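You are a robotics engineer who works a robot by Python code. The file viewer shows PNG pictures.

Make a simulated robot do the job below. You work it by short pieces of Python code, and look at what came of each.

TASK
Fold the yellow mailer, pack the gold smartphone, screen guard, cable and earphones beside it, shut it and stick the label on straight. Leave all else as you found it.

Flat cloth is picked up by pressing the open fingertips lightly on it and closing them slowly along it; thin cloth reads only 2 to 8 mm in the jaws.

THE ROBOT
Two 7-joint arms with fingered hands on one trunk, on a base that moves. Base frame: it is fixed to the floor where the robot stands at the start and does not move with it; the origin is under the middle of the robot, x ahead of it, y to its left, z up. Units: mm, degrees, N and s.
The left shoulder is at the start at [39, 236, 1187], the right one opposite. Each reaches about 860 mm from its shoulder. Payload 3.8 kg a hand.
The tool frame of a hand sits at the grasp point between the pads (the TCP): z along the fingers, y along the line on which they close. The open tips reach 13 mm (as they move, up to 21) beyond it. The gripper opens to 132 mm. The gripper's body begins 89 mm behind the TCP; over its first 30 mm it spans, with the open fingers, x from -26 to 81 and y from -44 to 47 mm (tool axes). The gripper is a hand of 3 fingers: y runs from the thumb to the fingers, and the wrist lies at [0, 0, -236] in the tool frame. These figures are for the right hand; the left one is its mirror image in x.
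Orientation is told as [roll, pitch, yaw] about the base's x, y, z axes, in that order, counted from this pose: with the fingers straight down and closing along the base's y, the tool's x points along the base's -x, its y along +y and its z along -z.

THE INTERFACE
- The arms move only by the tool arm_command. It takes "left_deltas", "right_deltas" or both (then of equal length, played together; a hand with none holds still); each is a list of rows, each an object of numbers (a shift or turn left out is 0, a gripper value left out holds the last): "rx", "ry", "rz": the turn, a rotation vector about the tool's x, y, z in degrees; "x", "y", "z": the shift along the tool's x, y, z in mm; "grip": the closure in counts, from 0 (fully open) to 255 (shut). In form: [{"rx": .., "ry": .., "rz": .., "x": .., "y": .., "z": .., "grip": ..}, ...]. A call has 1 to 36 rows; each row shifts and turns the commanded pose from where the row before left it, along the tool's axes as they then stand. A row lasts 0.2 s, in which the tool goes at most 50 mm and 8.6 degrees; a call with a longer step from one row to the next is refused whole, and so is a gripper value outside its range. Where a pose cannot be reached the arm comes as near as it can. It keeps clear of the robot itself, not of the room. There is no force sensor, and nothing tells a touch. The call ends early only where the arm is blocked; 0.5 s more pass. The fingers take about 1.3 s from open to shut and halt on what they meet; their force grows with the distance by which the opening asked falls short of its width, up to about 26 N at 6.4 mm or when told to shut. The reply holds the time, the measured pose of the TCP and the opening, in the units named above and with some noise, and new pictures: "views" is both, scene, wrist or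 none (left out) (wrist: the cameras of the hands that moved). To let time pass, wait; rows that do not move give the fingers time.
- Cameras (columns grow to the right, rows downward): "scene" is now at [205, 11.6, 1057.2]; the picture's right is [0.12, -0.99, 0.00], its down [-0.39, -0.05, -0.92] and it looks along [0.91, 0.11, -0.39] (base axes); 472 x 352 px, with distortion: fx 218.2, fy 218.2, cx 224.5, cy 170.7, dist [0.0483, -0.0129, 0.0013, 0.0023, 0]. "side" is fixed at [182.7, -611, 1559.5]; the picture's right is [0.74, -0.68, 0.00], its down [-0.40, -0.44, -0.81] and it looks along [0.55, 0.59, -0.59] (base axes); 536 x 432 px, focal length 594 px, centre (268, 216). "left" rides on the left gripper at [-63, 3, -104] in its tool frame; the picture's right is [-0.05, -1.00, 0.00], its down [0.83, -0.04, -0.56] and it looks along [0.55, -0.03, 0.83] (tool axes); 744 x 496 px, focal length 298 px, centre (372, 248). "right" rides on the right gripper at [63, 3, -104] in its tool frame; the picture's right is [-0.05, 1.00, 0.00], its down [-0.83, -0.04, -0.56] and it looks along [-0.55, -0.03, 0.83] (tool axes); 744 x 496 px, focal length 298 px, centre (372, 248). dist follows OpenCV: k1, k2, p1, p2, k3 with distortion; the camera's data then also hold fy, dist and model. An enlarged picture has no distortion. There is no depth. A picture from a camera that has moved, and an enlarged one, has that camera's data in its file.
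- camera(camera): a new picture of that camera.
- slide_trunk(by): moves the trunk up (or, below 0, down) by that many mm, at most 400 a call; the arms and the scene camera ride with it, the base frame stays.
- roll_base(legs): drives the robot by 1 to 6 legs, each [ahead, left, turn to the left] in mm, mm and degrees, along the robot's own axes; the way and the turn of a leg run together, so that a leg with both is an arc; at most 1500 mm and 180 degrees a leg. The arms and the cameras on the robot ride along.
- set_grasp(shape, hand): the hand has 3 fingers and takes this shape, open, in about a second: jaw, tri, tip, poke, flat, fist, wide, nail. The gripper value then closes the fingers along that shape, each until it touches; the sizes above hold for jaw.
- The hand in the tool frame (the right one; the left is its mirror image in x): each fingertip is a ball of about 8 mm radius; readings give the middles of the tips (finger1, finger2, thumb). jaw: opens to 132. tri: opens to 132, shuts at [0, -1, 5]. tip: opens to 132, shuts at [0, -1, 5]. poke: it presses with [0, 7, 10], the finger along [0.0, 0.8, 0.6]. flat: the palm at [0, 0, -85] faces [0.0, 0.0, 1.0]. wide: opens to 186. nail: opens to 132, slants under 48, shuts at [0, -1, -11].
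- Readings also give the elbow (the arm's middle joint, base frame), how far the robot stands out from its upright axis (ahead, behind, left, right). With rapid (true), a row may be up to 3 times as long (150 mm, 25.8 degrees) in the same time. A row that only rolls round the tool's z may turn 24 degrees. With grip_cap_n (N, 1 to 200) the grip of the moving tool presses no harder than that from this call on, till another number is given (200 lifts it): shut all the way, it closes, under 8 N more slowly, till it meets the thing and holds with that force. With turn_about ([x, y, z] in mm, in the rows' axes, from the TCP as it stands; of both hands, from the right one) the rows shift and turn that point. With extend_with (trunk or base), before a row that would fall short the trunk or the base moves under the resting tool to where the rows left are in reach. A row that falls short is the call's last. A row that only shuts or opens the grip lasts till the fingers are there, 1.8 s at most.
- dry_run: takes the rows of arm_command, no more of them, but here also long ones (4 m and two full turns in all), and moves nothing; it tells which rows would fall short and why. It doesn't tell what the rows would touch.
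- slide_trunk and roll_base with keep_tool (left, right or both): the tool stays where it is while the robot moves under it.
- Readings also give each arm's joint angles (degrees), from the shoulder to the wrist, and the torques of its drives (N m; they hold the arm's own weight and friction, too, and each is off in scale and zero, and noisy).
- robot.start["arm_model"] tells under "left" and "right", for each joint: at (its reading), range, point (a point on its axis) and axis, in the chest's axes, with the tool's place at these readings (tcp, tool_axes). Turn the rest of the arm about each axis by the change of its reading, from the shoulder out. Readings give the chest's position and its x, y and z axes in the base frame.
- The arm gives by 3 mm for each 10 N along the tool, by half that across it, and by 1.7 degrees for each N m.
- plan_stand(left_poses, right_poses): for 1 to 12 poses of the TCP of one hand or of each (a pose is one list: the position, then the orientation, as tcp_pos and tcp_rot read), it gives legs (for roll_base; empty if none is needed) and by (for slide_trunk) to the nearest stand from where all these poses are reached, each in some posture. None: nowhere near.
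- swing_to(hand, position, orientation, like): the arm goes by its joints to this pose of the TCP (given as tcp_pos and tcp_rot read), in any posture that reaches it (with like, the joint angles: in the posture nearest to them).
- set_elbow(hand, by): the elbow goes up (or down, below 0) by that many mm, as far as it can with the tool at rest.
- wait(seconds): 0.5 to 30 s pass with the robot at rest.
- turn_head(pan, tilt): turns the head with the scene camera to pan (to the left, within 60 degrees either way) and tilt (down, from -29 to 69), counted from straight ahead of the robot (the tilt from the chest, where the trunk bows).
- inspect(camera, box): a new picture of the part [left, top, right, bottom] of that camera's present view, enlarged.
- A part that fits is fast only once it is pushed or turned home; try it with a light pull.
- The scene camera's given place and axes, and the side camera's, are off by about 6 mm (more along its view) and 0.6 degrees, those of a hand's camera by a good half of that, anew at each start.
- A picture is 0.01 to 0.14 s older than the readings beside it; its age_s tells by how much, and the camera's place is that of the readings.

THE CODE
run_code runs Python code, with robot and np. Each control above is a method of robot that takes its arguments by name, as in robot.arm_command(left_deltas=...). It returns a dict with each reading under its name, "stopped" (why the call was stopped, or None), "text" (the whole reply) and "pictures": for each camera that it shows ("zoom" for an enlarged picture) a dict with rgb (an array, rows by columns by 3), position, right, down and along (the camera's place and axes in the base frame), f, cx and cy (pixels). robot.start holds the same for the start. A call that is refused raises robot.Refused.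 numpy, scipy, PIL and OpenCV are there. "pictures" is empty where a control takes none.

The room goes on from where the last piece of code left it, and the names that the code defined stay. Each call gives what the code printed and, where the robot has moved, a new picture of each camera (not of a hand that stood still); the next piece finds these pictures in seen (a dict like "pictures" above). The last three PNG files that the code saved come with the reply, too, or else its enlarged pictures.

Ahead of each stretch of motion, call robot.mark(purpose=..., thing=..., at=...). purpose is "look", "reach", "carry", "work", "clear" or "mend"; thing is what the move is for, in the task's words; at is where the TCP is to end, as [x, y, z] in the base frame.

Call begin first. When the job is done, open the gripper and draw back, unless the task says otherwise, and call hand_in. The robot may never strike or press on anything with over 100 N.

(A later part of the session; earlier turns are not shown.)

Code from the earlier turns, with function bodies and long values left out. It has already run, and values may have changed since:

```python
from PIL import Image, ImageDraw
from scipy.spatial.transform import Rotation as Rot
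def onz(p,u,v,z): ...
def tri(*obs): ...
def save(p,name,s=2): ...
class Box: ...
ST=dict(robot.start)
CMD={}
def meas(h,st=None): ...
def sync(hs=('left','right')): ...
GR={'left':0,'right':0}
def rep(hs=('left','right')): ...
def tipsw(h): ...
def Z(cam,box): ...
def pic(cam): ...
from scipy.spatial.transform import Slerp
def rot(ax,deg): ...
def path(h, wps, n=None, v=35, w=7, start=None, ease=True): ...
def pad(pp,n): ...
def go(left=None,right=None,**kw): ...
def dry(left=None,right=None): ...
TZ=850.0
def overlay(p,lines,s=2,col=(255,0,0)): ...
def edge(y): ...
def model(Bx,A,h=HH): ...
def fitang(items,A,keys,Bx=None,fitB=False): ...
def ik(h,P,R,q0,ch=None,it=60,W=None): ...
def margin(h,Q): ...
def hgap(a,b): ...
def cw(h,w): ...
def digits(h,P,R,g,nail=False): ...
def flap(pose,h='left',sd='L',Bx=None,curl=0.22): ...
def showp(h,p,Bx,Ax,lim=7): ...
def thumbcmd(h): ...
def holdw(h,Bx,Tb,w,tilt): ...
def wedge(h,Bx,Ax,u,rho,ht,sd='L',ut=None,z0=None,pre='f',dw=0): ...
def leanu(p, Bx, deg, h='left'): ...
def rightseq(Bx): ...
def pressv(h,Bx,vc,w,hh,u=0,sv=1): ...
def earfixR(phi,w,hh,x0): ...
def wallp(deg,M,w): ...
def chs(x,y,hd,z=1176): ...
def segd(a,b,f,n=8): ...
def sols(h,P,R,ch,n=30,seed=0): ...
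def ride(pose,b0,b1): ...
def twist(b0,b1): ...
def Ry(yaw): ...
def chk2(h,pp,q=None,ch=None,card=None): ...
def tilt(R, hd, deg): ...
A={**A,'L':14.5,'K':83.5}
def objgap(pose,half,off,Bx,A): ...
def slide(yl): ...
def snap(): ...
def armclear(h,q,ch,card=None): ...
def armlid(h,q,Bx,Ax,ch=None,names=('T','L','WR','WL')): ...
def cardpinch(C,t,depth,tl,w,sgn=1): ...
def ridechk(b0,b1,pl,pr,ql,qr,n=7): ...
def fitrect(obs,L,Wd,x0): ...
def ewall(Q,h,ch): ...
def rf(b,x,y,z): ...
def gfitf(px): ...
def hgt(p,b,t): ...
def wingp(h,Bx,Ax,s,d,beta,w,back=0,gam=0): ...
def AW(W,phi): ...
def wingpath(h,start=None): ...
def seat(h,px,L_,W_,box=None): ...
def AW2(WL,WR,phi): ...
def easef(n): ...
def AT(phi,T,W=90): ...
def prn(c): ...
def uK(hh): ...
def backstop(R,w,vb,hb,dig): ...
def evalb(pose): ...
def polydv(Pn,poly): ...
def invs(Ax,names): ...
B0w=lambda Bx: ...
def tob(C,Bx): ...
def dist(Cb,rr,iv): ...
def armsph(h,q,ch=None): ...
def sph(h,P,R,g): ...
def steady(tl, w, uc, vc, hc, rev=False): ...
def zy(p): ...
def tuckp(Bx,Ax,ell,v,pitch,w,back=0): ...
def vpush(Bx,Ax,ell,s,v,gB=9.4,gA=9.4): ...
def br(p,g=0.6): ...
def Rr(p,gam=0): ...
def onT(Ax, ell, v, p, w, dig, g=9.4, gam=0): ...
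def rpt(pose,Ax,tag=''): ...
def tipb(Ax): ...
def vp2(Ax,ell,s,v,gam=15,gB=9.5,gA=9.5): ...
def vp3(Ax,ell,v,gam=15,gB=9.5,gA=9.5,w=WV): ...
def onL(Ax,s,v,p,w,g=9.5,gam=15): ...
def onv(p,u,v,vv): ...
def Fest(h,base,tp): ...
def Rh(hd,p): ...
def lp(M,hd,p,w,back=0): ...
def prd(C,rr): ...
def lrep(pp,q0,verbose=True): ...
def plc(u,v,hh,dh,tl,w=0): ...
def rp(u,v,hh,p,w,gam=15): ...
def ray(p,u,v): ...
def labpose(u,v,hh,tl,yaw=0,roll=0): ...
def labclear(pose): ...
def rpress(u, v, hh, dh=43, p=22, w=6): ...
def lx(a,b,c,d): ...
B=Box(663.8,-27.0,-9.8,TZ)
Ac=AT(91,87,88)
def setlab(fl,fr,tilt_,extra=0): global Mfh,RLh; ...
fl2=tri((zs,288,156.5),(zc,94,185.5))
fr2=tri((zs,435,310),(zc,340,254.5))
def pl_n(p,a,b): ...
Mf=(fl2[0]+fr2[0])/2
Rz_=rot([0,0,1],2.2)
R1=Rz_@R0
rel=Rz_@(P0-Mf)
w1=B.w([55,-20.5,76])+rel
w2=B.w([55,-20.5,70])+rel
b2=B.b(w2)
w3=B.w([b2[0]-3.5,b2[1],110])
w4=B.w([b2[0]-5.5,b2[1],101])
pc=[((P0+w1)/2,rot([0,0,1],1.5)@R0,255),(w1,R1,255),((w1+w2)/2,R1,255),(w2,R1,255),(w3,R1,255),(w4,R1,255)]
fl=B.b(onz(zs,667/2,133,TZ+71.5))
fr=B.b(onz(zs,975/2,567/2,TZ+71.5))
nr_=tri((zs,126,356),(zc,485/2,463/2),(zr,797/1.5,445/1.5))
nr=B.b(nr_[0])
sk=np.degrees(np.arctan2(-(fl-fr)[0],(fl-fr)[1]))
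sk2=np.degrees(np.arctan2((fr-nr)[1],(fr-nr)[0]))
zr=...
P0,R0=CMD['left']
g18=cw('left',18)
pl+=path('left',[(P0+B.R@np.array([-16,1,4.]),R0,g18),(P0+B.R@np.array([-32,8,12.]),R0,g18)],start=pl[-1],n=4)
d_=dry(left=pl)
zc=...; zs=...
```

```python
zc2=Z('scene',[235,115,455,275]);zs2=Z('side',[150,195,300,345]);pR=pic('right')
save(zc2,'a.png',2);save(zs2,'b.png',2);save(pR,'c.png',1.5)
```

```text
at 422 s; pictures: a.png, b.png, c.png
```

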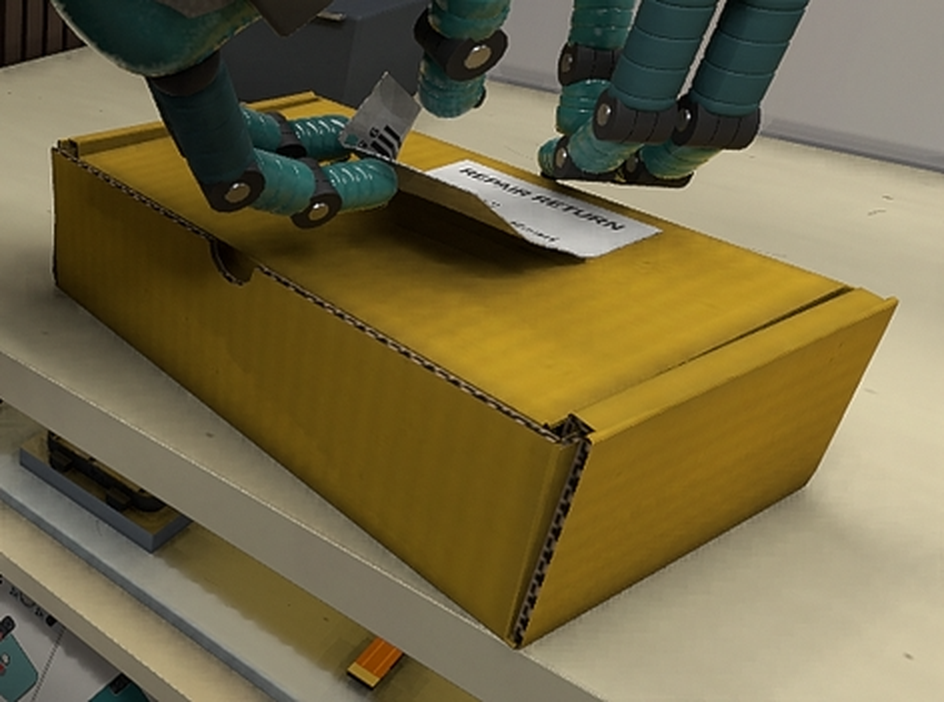

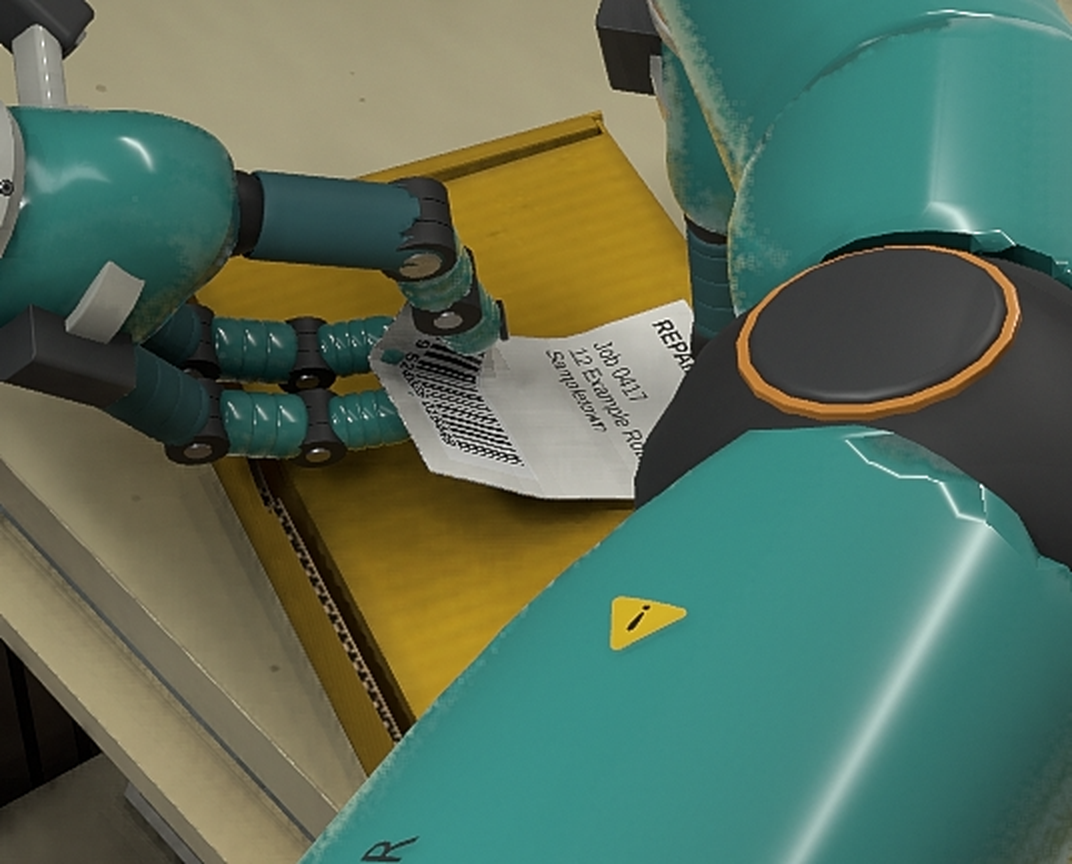

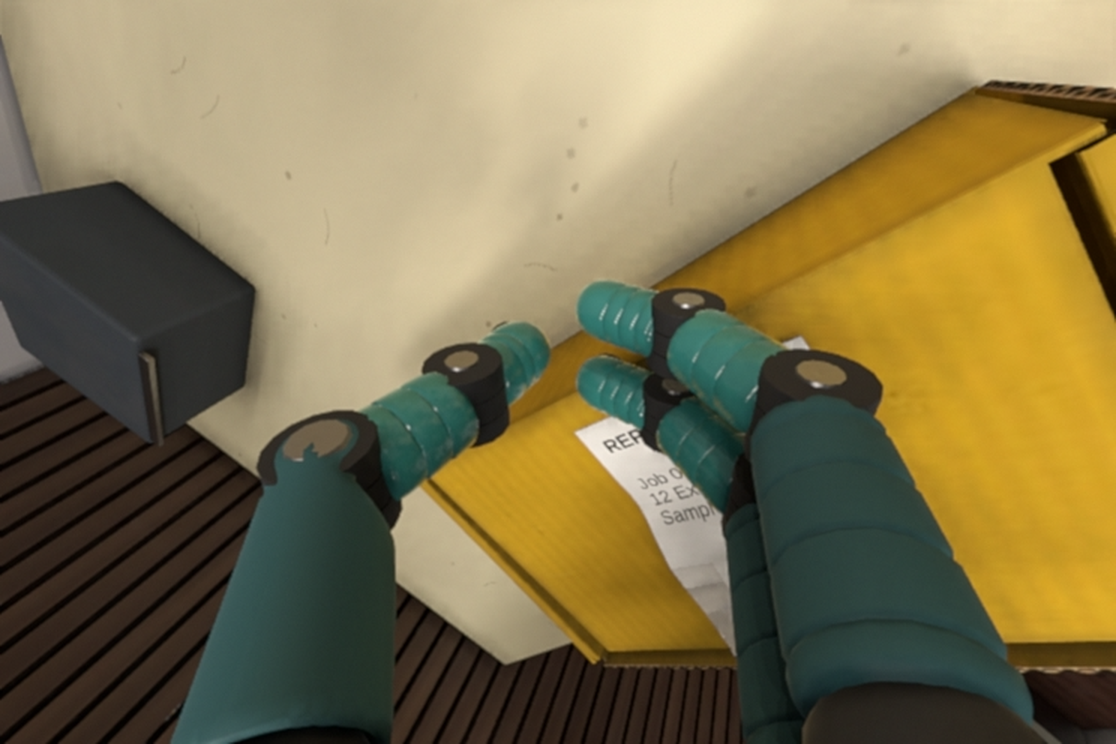

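```python
it=[(zc2,517/2,648/2,('SR',-72,-116,-1)),(zc2,594/2,437/2,('SR',-72,-185.7,0)),(zc2,898/2,299/2,('SR',72,-185.7,0)),(zc2,808/2,484/2,('SR',72,-116,-1)),(zc2,54/2,285/2,('SL',-72,116,-1)),(zc2,52/2,150/2,('F',-140,113,0)),(zc2,312/2,91/2,('SL',72,185.7,0)),(zc2,848/2,286/2,('L',139.8,-104.5,0)),
(zs2,601/2,112/2,('SL',72,185.7,0)),(pR,1052/1.5,162/1.5,('L',139.8,-104.5,0)),(pR,428/1.5,483/1.5,('L',139.8,104.5,0)),(pR,607/1.5,651/1.5,('L',278.5,104.5,0)),(pR,985/1.5,84/1.5,('SR',72,-116,-1))]
A2,B2=fitang(it,Ac,['K','F','L'],fitB=True)
print('phi',A2['K']+A2['L']-90)
print('corners',[(np.round(B2.w([a,b,0])[:2]).tolist(),round(B2.w([a,b,0])[0]-edge(B2.w([a,b,0])[1]))) for a in(-72,72) for b in(-117,117)])
print('left tips',np.round([B2.b(t) for t in tipsw('left')],1),'right tips',np.round([B2.b(t) for t in tipsw('right')],1))
print('label farL',np.round(B2.b(onz(pR,574/1.5,432/1.5,TZ+71.5)),1),np.round(B2.b(onz(zs2,683/2,299/2,TZ+71.5)),1),'farR',np.round(B2.b(onz(pR,803/1.5,337/1.5,TZ+71.5)),1))
print('scene',np.round(B2.b(onz(zc2,467/2,160/2,TZ+71.5)),1),np.round(B2.b(onz(zc2,662/2,232/2,TZ+71.5)),1),np.round(B2.b(onz(zc2,588/2,259/2,TZ+71.5)),1))
Image.fromarray(overlay(zc2,model(B2,A2,0),2)).save('a.png');Image.fromarray(overlay(pR,model(B2,A2,0),1.5)).save('b.png')
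```

```text
{'K': np.float64(90.5), 'F': np.float64(83.0), 'L': np.float64(91.2), 'x': np.float64(630.2), 'y': np.float64(-16.0), 'yaw': np.float64(-17.9)} [ 2.6  2.   1.4  1.8  1.8  2.   2.2  2.3  1.1 -1.   0.1  0.3  0.1  1.4
 -0.2  0.   0.8  0.2 -4.9  4.7 -0.  -4.1 -0.  -0.  -0.1  4. ]
phi 91.69651966516605
corners [([526.0, -105.0], -3), ([598.0, 117.0], 57), ([663.0, -149.0], 137), ([735.0, 73.0], 197)]
left tips [[-40.6   6.  100.7]
 [-44.6 -17.4  94.3]
 [-21.8 -21.9 123.5]] right tips [[ 90.4 -21.6  80.1]
 [ 72.5  -5.4  80.9]
 [ 94.4   3.4  89.9]]
label farL [60.5 18.5 71.5] [57.5 21.  71.5] farR [ 59.8 -59.6  71.5]
scene [60.6 21.7 71.5] [ 60.2 -55.4  71.5] [ 18.  -56.6  71.5]
at 422 s; pictures: a.png, b.png
```

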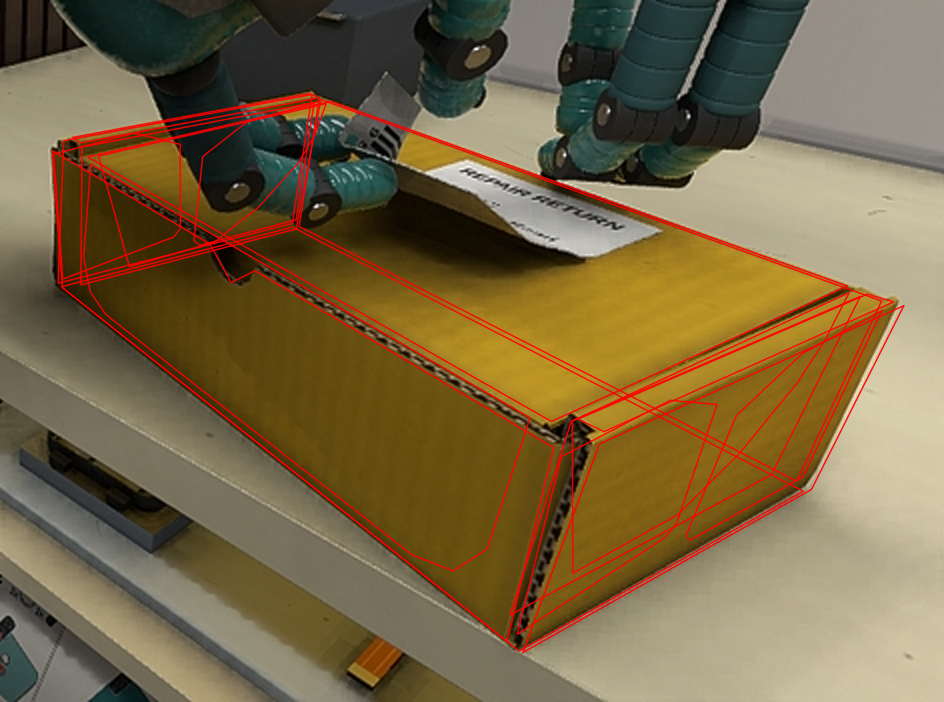

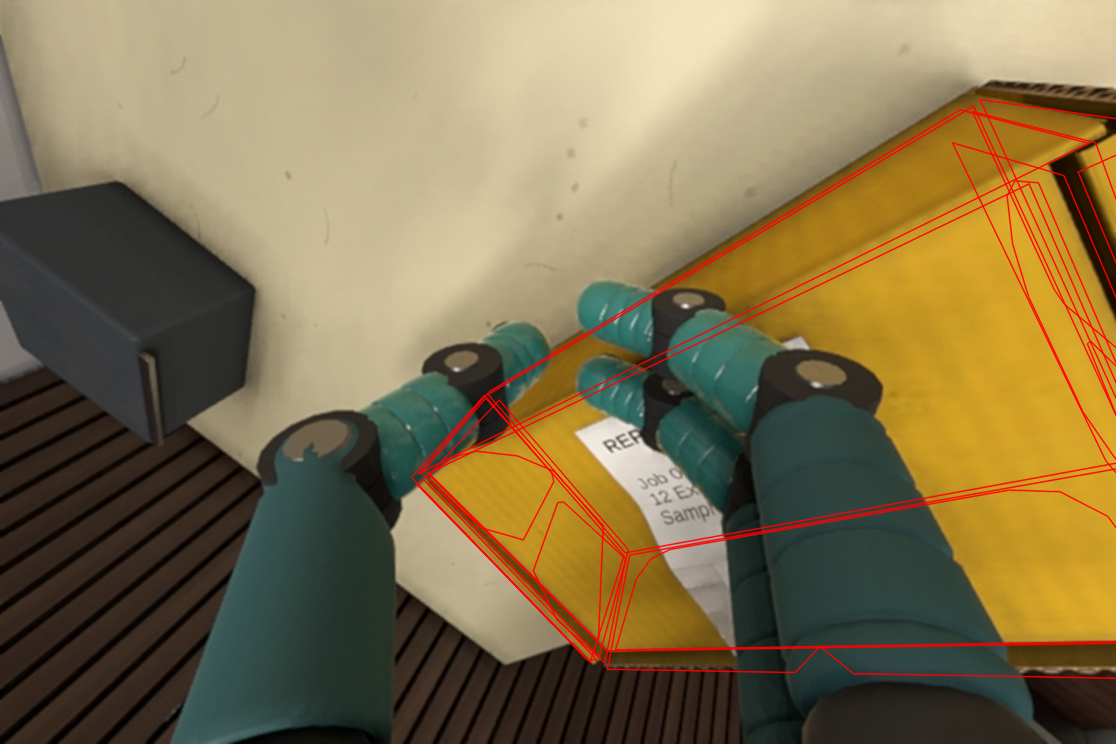

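```python
B=Box(630.2,-16.0,-17.9,TZ);A['K']=90.5;A['F']=84;Ac=AT(91.5,87,88);IVc=invs(Ac,('L','F','SL','S1L','K','SR'))
sync()
DHR=49
pr=path('right',[rpress(74,-15,88,DHR),rpress(48,-19,89,DHR),rpress(36,-20,83,DHR),rpress(35,-20,75.5,DHR)],v=14)
P0,R0=CMD['left'];ft=(tipsw('left')[0]+tipsw('left')[1])/2
def lroll(d,pitch,w):
    R=rot(B.R[:,1],pitch)@R0;g=cw('left',w);tp=[x[3] for x in digits('left',np.zeros(3),R,g)]
    return (ft+B.R@np.array(d,float)-(tp[0]+tp[1])/2,R,g)
print(np.round(lroll([0,0,0],0,18)[0]-P0,1))
for d,p,w in (([0,0,0],0,18),([-4,0,-4],5,30),([-9,1,-7],10,45),([-16,3,-8],14,60),([-28,6,-6],16,60)):
    ps_=lroll(d,p,w);q,e,ea,el=ik('left',ps_[0],ps_[1],np.array(ST['left_joint angles']));C,rr,nm=sph('left',*ps_)
    print(d,p,w,'hands',hgap(ps_,pr[-1]),'box',round(dist(tob(C,B),rr,IVc).min()),np.round(q).tolist(),ewall([q],'left',None))
chk2('right',pr)
```

```text
[ 0.6  0.7 -1.6]
[0, 0, 0] 0 18 hands 10 box 16 [54.0, 70.0, -52.0, 138.0, -152.0, 72.0, 43.0] 61
[-4, 0, -4] 5 30 hands 1 box 13 [58.0, 69.0, -52.0, 136.0, -144.0, 74.0, 41.0] 68
[-9, 1, -7] 10 45 hands -9 box 10 [62.0, 67.0, -53.0, 134.0, -137.0, 77.0, 38.0] 75
[-16, 3, -8] 14 60 hands -16 box 10 [65.0, 67.0, -53.0, 131.0, -131.0, 79.0, 36.0] 81
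[-28, 6, -6] 16 60 hands -7 box 10 [65.0, 68.0, -52.0, 132.0, -128.0, 80.0, 36.0] 77
right n 5 err 0.0 margin (26, 7) arm-card [158, 163, 170, 174, 172] q [ 106.   13.  -88.   64.   85.  -62. -135.] elbow [ 467. -354. 1208.]
at 422 s; pictures: none, as the robot has not moved
```

```python
pr=path('right',[rpress(74,-15,88,DHR),rpress(52,-20,89,DHR),rpress(40,-22,83,DHR),rpress(39,-22,75,DHR)],v=12)
print([hgap((*CMD['left'],GR['left']),p_) for p_ in pr])
robot.mark(purpose='mend',thing='hold the label down on the lid to free the left fingers',at=[float(a) for a in pr[-1][0]])
r=go(right=pr)
TQR=[16.2,5.0,5.6,-1.8,-0.3,0.2,0.15]
print(np.round([B.b(t) for t in tipsw('right')],1),Fest('right',TQR,tipsw('right')[0]))
rep(('left',))
zs=Z('side',[195,218,280,288]);zc=Z('scene',[305,115,415,195])
save(zs,'a.png',2);save(zc,'c.png',2)
```

```text
[44, 37, 29, 22, 16, 14]
right tcp [668.5 -45.4 935.1] rpy [-22.5, 0.3, 120.9] err [ 0.3 -1.1  1.6] rot err [ 0.  -0.6 -0.2] w 7.4
   tips [[12.1, 9.1, 4.2], [-11.9, 9.4, 4.9], [-0.5, -11.6, 4.1]] q [106.4, 13.6, -88.6, 64.1, 85.1, -61.4, -134.3] elbow [468.2, -357.1, 1211.3] tq [14.1, 3.79, 4.61, -1.39, 0.06, 0.2, 0.11]
[[ 50.1 -29.3  77.8]
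 [ 32.1 -13.5  76.9]
 [ 53.2  -6.6  85.7]] [ 0.1 -1.   4.3]
left tcp [592.2 -19.9 963.7] rpy [-47.3, -21.7, 58.2] err [ 0.6 -1.4 -0.2] rot err [-0.  -0.1 -0.1] w 19.8
   tips [[-12.1, 18.0, 5.8], [12.2, 17.3, 4.4], [0.2, -18.3, 4.4]] q [54.3, 69.5, -52.1, 138.6, -152.0, 72.1, 43.5] elbow [320.3, 305.3, 1107.9] tq [9.93, 7.83, 7.2, 2.35, -0.64, -0.17, 0.19]
at 423 s; pictures: scene, right, side, a.png, c.png
```

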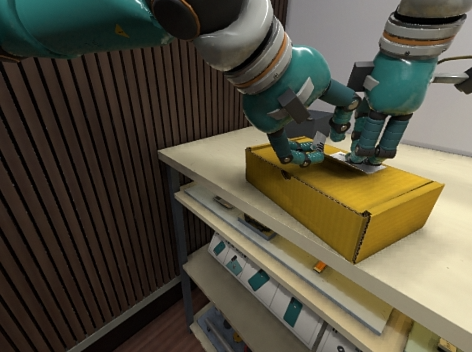

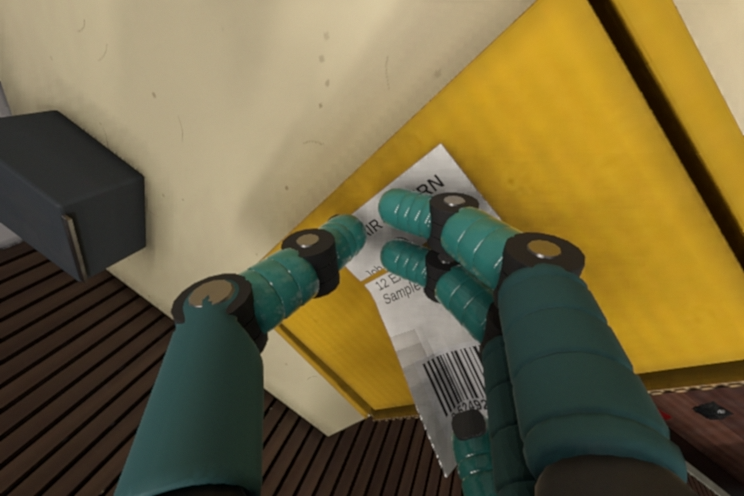

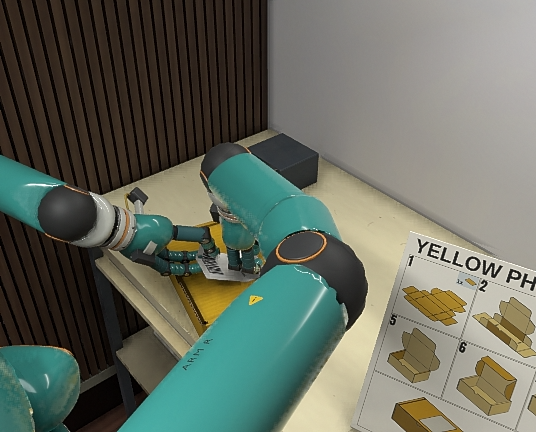

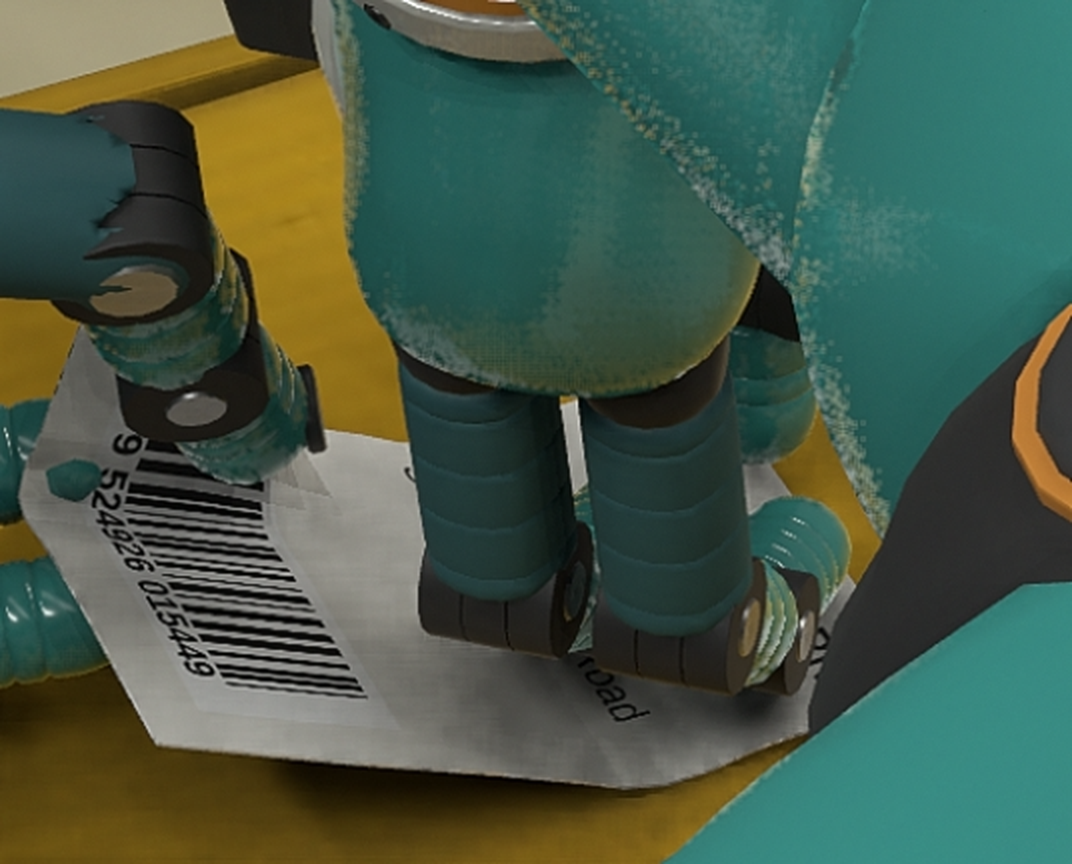

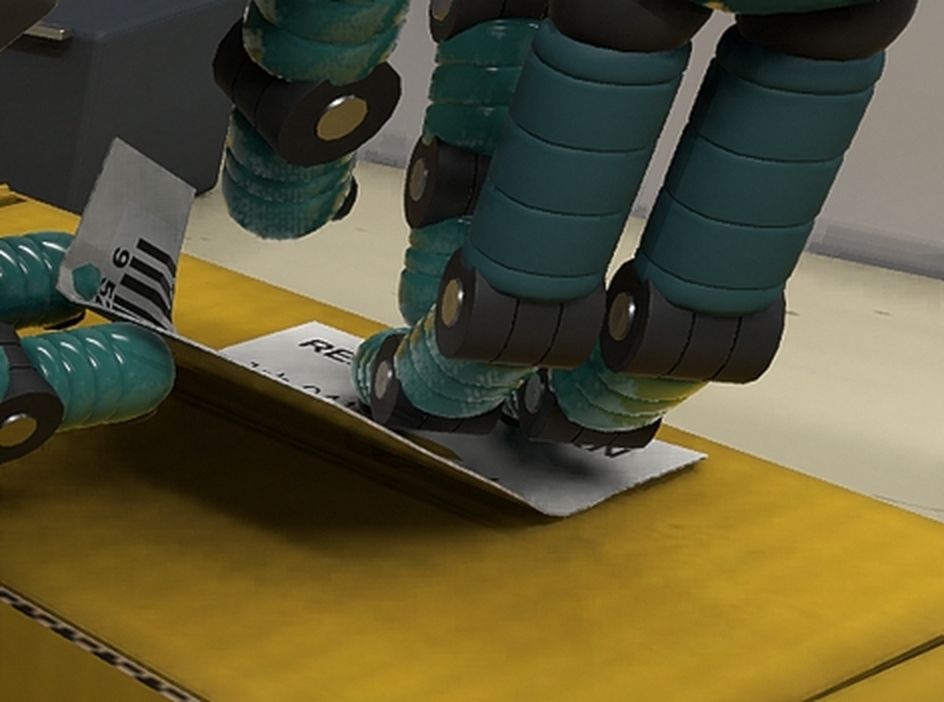

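```python
Pr,Rr_=CMD['right'];P0,R0=CMD['left'];g=GR['left']
prs=[(Pr+[0,0,-2.5],Rr_,GR['right']),(Pr+[0,0,-5],Rr_,GR['right'])]
pls=[(P0,R0,g)]*2+[(P0+B.R@np.array([-12*t,2*t,-4*t]),R0,g) for t in (0.25,0.5,0.75,1)]
lrep(pls,np.array(ST['left_joint angles']),False)
TQL=list(ST['left_joint torques'])
robot.mark(purpose='mend',thing='peel the left fingers off the label',at=[float(a) for a in pls[-1][0]])
r=go(left=pls,right=prs)
print(np.round([B.b(t) for t in tipsw('right')],1),Fest('right',TQR,tipsw('right')[0]),Fest('left',TQL,tipsw('left')[0]))
zs=Z('side',[190,218,275,288]);zc=Z('scene',[295,115,415,205]);zc2=Z('scene',[235,115,455,275])
save(zs,'a.png',2);save(zc,'b.png',2);Image.fromarray(overlay(zc2,model(B,Ac,0),2)).save('c.png')
```

```text
err 0.0 margin (3, 4) min [ 14  83 316 150  56 266] q [  52.   71.  -52.  140. -153.   71.   44.]
left tcp [582.2 -15.  959. ] rpy [-47.4, -21.6, 58.2] err [ 1.4 -2.1 -0.9] rot err [-0.2 -0.1 -0.2] w 18.5
   tips [[-12.1, 18.5, 5.7], [12.1, 18.3, 5.9], [0.2, -18.3, 4.4]] q [52.2, 70.8, -52.0, 140.2, -153.5, 71.3, 44.2] elbow [313.5, 313.1, 1108.4] tq [9.6, 9.48, 7.16, 3.56, -0.32, 0.32, 0.2]
right tcp [668.1 -44.8 938.2] rpy [-22.7, 0.1, 120.8] err [-0.1 -0.5  9.7] rot err [ 0.3 -0.7 -0.3] w 6.5
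   tips [[12.1, 9.1, 4.2], [-11.5, 10.4, 4.9], [-0.5, -11.6, 4.1]] q [106.4, 13.5, -88.5, 64.1, 84.8, -61.4, -134.2] elbow [470.1, -357.2, 1210.9] tq [8.3, 1.69, 1.35, -1.0, 0.33, -0.22, 0.15]
[[ 49.5 -28.8  80.8]
 [ 31.2 -14.   79.6]
 [ 52.6  -6.2  88.9]] [-1.4 -2.8 16.2] [ 7.8 -1.4 -4. ]
at 425 s; pictures: scene, left, side, a.png, b.png, c.png
```

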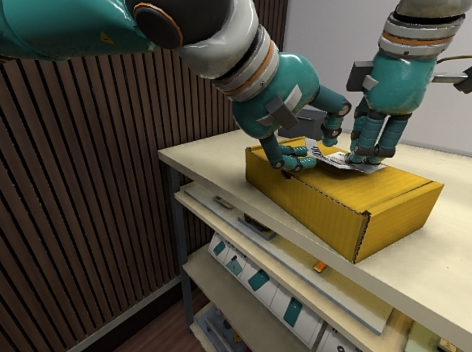

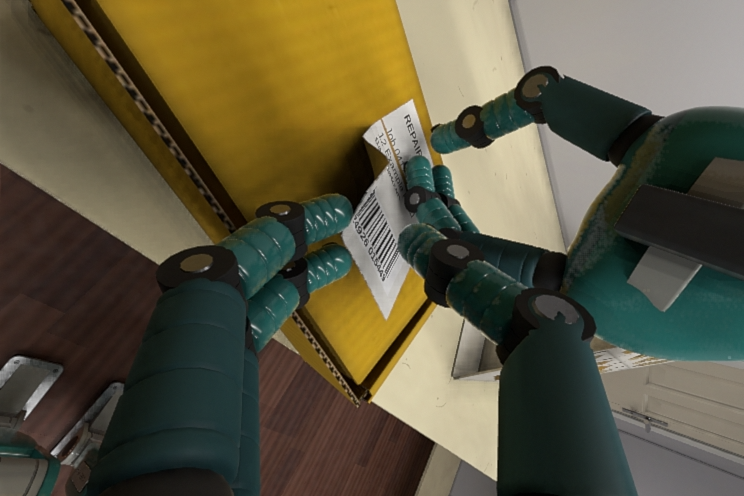

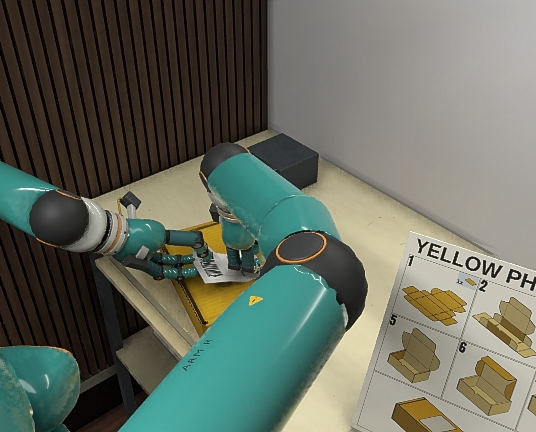

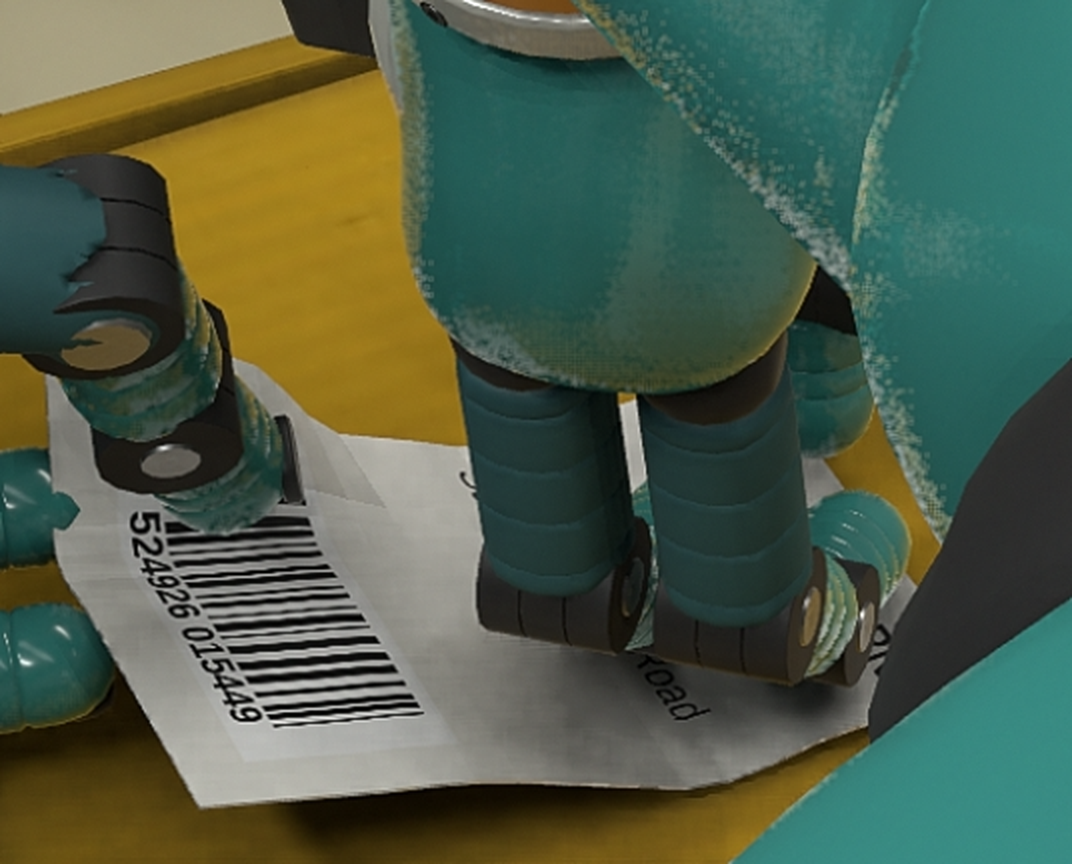

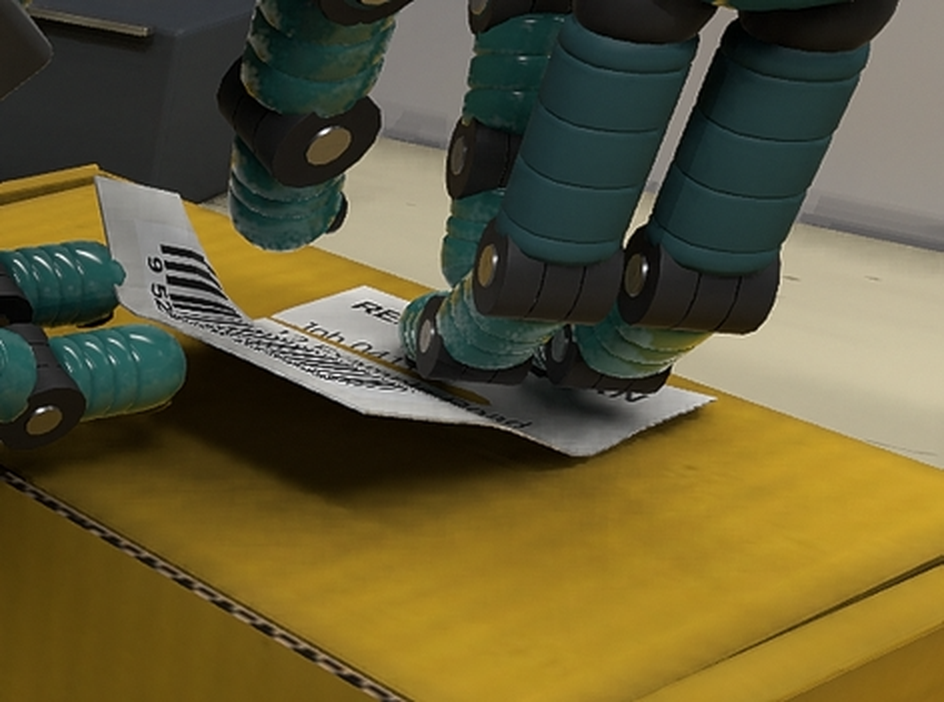

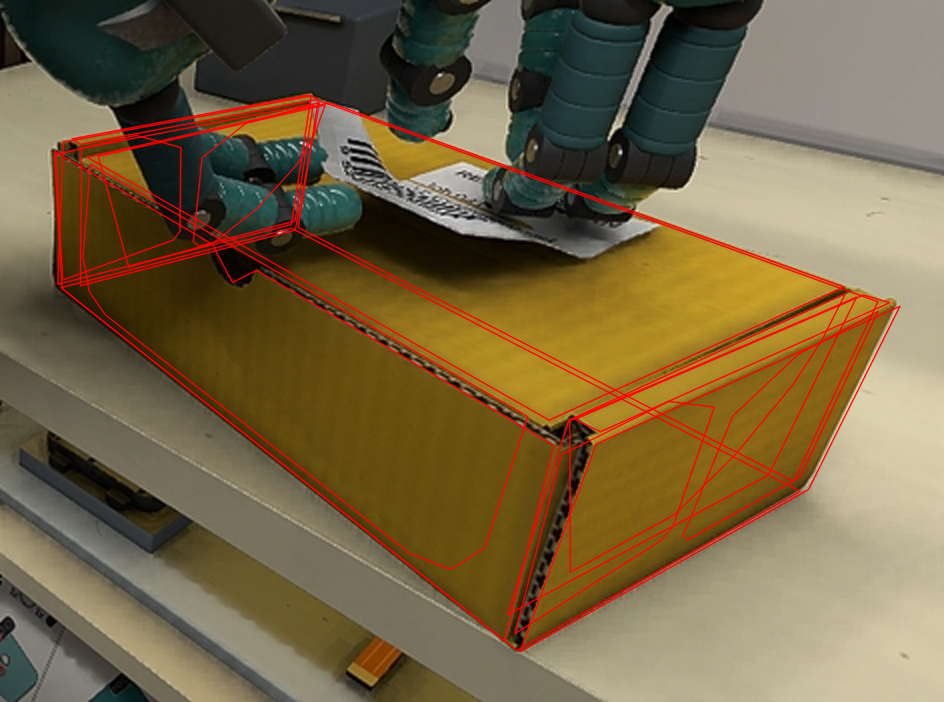

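```python
P0,R0=CMD['left'];tp=[x[3] for x in digits('left',P0,R0,GR['left'])];ft=(tp[0]+tp[1])/2
pls=[lroll(np.array([-15,4,-3.])*t,9*t,18) for t in (0.2,0.4,0.6,0.8,1)]
lrep(pls,np.array(ST['left_joint angles']),False);print([hgap(p_,(*meas('right'),GR['right'])) for p_ in pls])
d_=dry(left=pls)
if 'every row is in reach' in d_['text']:
    robot.mark(purpose='mend',thing='peel the left fingers off the label',at=[float(a) for a in pls[-1][0]])
    r=go(left=pls);rep(('right',))
    zs=Z('side',[185,218,270,288]);zc=Z('scene',[285,115,405,205]);zc2=Z('scene',[235,115,455,275])
    save(zs,'a.png',2);save(zc,'b.png',2);Image.fromarray(overlay(zc2,model(B,Ac,0),2)).save('c.png')
```

```text
err 0.0 margin (3, 4) min [ 10  80 325 155  56 268] q [  57.   73.  -52.  139. -139.   74.   40.]
[27, 28, 28, 29, 30]
every row is in reach
left fingertips at the last pose, as now bent (base frame): [[570.0, 13.0, 946.0], [556.0, -5.0, 939.0], [581.0, -18.0, 965.0]]
left tcp [568.4  -6.1 958. ] rpy [-38.2, -19.5, 55.2] err [-1.5 -0.9  2.4] rot err [ 0.  -0.3  0.1] w 18.5
   tips [[-12.0, 17.6, 5.0], [12.1, 18.3, 5.9], [0.2, -18.3, 4.4]] q [57.0, 72.1, -51.3, 139.1, -139.3, 75.0, 40.3] elbow [320.7, 309.6, 1129.9] tq [10.62, 8.54, 7.24, 1.66, -0.62, -0.14, 0.18]
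right tcp [670.4 -44.3 938.5] rpy [-23.0, 0.3, 121.0] err [ 2.2 -0.  10. ] rot err [ 0.3 -1.  -0.1] w 6.2
   tips [[11.7, 10.7, 4.4], [-12.3, 12.0, 5.6], [-0.5, -11.6, 4.1]] q [106.5, 13.6, -88.5, 64.0, 84.7, -61.2, -134.4] elbow [467.6, -354.1, 1211.7] tq [7.05, 1.0, 0.63, 0.36, 0.97, -0.82, 0.24]
at 427 s; pictures: scene, left, side, a.png, b.png, c.png
```

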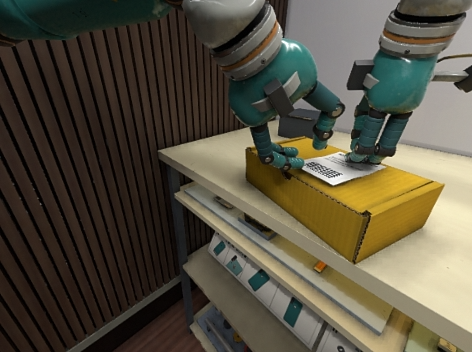

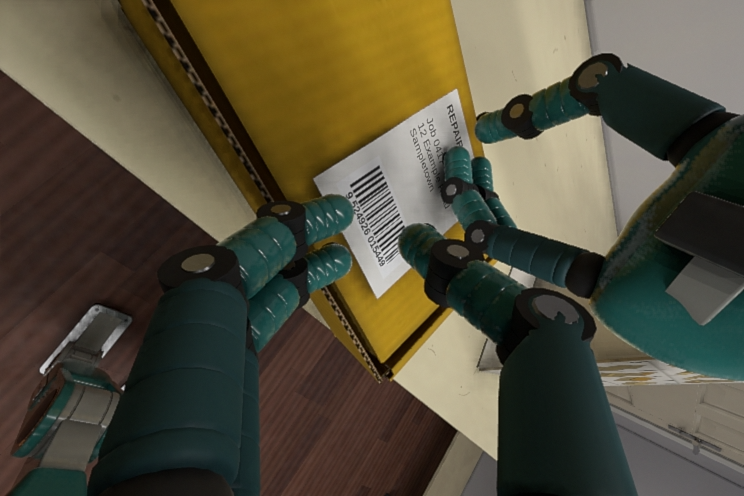

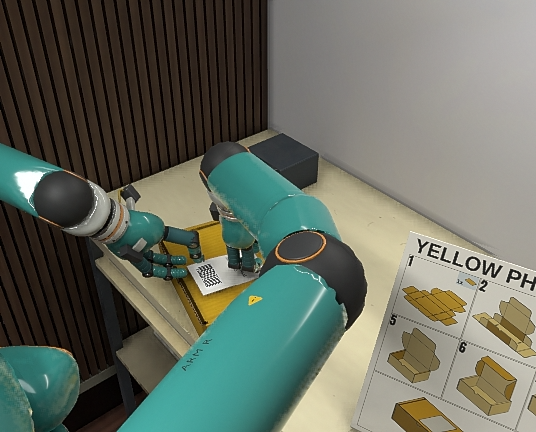

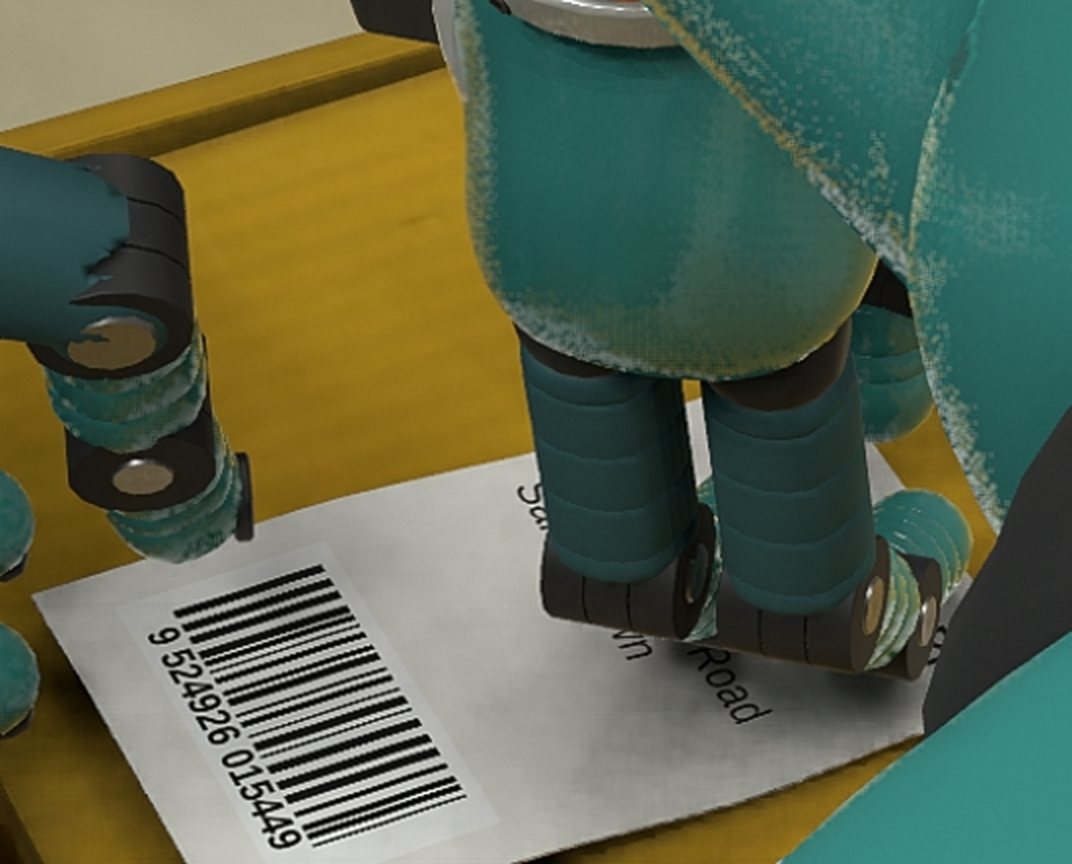

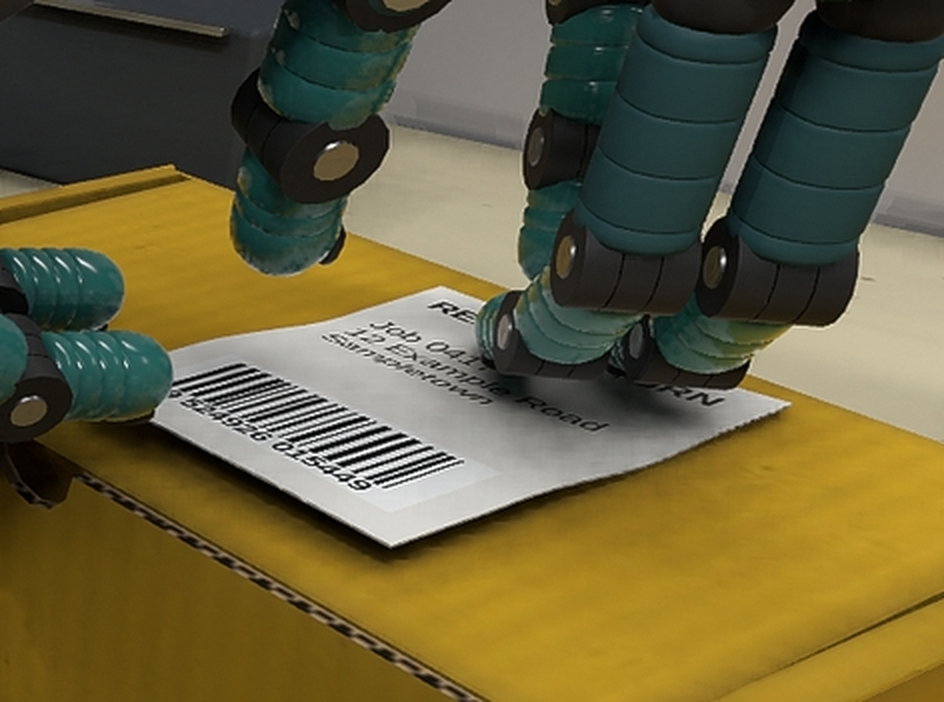

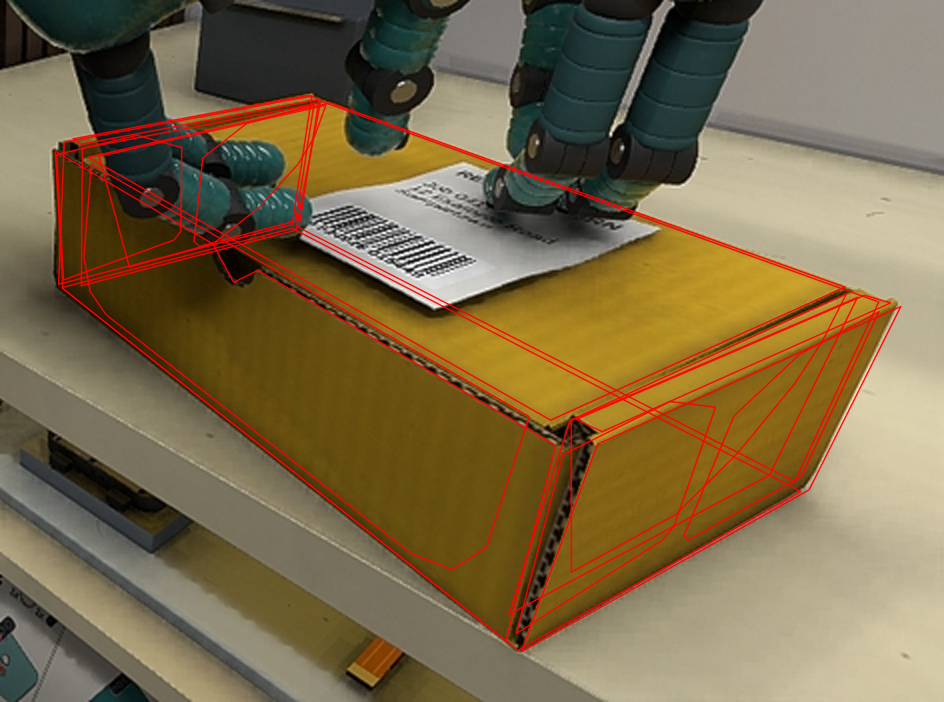

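```python
sync(('left',))
P0,R0=CMD['left']
Rend=Rh(-20,35)
Rs=Slerp([0,1],Rot.from_matrix([R0,Rend]))
pl=path('left',[(P0+[4,22,26],Rs(0.15).as_matrix(),cw('left',30)),(np.array([610,80,1030.]),Rs(0.65).as_matrix(),cw('left',95)),(np.array([660,150,1050.]),Rend,0)],v=32)
lrep(pl,np.array(ST['left_joint angles']))
def wp_(u,v,over=3.5):
    hh=71.3-(69-u)*0.035+10.3-over
    R=rot(B.R[:,1],-2)@Rh(B.yaw+DHR,22);gr=GR['right'];tp=[d[3] for d in digits('right',np.zeros(3),R,gr)]
    return (B.w([u,v,hh])-(tp[0]+tp[1])/2,R,gr)
hold=wp_(39,-22)
pr=[hold]*3+path('right',[wp_(4,-19)],start=hold,n=4,ease=False)
print([hgap(a,b) for a,b in zip(pad(pl,12),pad(pr,12))])
q=np.array(ST['right_joint angles'])
for uv in ((-40,-19),(-40,-44),(49,-44),(49,6),(-40,6)):
    ps_=wp_(*uv);q,e,ea,el=ik('right',ps_[0],ps_[1],q);print(uv,round(e),np.round(q).tolist(),margin('right',np.array([q])),hgap(pl[-1],ps_),round(armclear('right',q,None)))
dry(left=pl,right=pr)
```

```text
[570.   7. 974.] box,table,printer,arm-box,wall,head (28, 97, 329, 181, 50, 292) f2 tip
[575.  24. 991.] box,table,printer,arm-box,wall,head (40, 110, 320, 197, 42, 317) f2 tip
[ 586.   44. 1009.] box,table,printer,arm-box,wall,head (52, 122, 304, 212, 36, 348) f2 tip
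[ 602.   67. 1024.] box,table,printer,arm-box,wall,head (62, 131, 284, 225, 32, 384) f2 tip
[ 617.   91. 1034.] box,table,printer,arm-box,wall,head (66, 134, 265, 234, 31, 417) f2 tip
[ 633.  113. 1042.] box,table,printer,arm-box,wall,head (69, 136, 249, 241, 31, 449) f2 tip
[ 647.  134. 1048.] box,table,printer,arm-box,wall,head (80, 141, 243, 247, 31, 477) f2 tip
[ 660.  150. 1050.] box,table,printer,arm-box,wall,head (92, 144, 241, 251, 33, 500) f2 tip
err 0.0 margin (4, 4) min [ 28  97 241 181  31 292] q [ 61.  88. -40. 106. -93.  63.  16.]
[21, 24, 36, 61, 86, 110, 127, 145, 145, 145, 145, 145]
(-40, -19) 0 [110.0, 12.0, -91.0, 78.0, 79.0, -63.0, -117.0] (35, 2) 140 205
(-40, -44) 0 [110.0, 17.0, -91.0, 85.0, 78.0, -63.0, -114.0] (39, 2) 164 204
(49, -44) 0 [107.0, 17.0, -91.0, 70.0, 84.0, -60.0, -132.0] (39, 7) 182 165
(49, 6) 0 [107.0, 6.0, -89.0, 51.0, 87.0, -61.0, -140.0] (29, 2) 138 180
(-40, 6) 0 [111.0, 7.0, -91.0, 70.0, 82.0, -62.0, -120.0] (30, 2) 116 213
every row is in reach
left fingertips at the last pose, as now bent (base frame): [[655.0, 165.0, 1035.0], [646.0, 142.0, 1035.0], [677.0, 144.0, 1056.0]]
right fingertips at the last pose, as now bent (base frame): [[636.0, -46.0, 925.0], [623.0, -26.0, 923.0], [648.0, -25.0, 934.0]]
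at 427 s; pictures: scene, side
```

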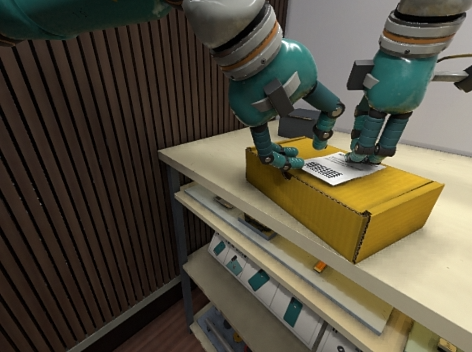

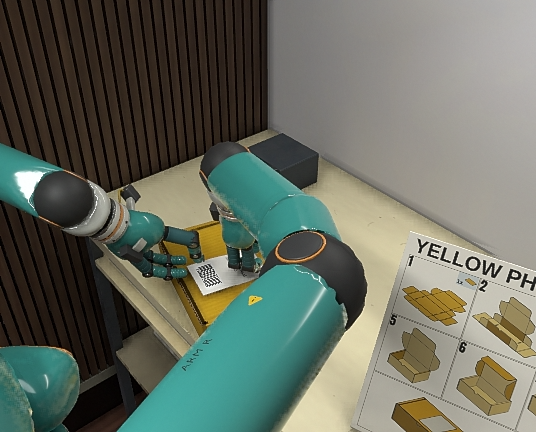

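```python
Rend=Rh(-15,30);Rs=Slerp([0,1],Rot.from_matrix([R0,Rend]))
pl=path('left',[(P0+[8,20,26],Rs(0.15).as_matrix(),cw('left',30)),(np.array([630,72,1030.]),Rs(0.65).as_matrix(),cw('left',95)),(np.array([700,140,1055.]),Rend,0)],v=32)
lrep(pl,np.array(ST['left_joint angles']),False)
pr=[hold]*4+path('right',[wp_(4,-19)],start=hold,n=4,ease=False)
print([hgap(a,b) for a,b in zip(pad(pl,12),pad(pr,12))])
robot.mark(purpose='work',thing='smooth the label onto the lid',at=[float(a) for a in pr[-1][0]])
r=go(left=pl,right=pr)
print(np.round([B.b(t) for t in tipsw('right')],1),Fest('right',[15.6,5.0,5.5,-2.2,-0.5,0.15,0.15],tipsw('right')[0]))
zc=Z('scene',[285,125,405,215]);zc2=Z('scene',[235,115,455,275])
save(zc,'b.png',2);Image.fromarray(overlay(zc2,model(B,Ac,0),2)).save('c.png')
```

```text
err 0.0 margin (5, 4) min [ 28  96 211 179  44 291] q [ 70.  76. -42.  95. -98.  75.  19.]
[18, 17, 28, 53, 74, 86, 104, 123, 141, 141, 141, 141]
left tcp [ 702.1  140.3 1054.4] rpy [-30.1, -0.1, 74.9] err [ 2.1  0.3 -0.6] rot err [ 0.1 -0.1 -0.1] w 184.5
   tips [[-12.3, 101.2, -12.7], [12.0, 101.3, -12.4], [0.3, -101.9, -15.7]] q [70.1, 76.4, -42.2, 95.0, -98.6, 74.8, 19.2] elbow [330.4, 309.7, 1191.9] tq [12.75, 9.52, 8.36, 0.51, -0.16, -0.35, 0.18]
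right tcp [638.1 -32.9 938.4] rpy [-24.0, 1.8, 121.0] err [ 2.5 -2.3  3.9] rot err [ 0.1 -0.7 -0.1] w 6.8
   tips [[11.8, 11.8, 4.6], [-12.6, 11.0, 5.3], [-0.5, -11.6, 4.1]] q [108.9, 13.5, -90.7, 71.6, 81.6, -61.3, -125.1] elbow [465.5, -353.9, 1222.6] tq [11.79, 1.88, 4.27, 0.33, 0.86, 0.03, 0.18]
[[ 16.  -28.3  79.8]
 [ -1.7 -11.5  78.7]
 [ 20.4  -4.1  89.4]] [4.5 1.4 6. ]
at 430 s; pictures: scene, right, left, side, b.png, c.png
```

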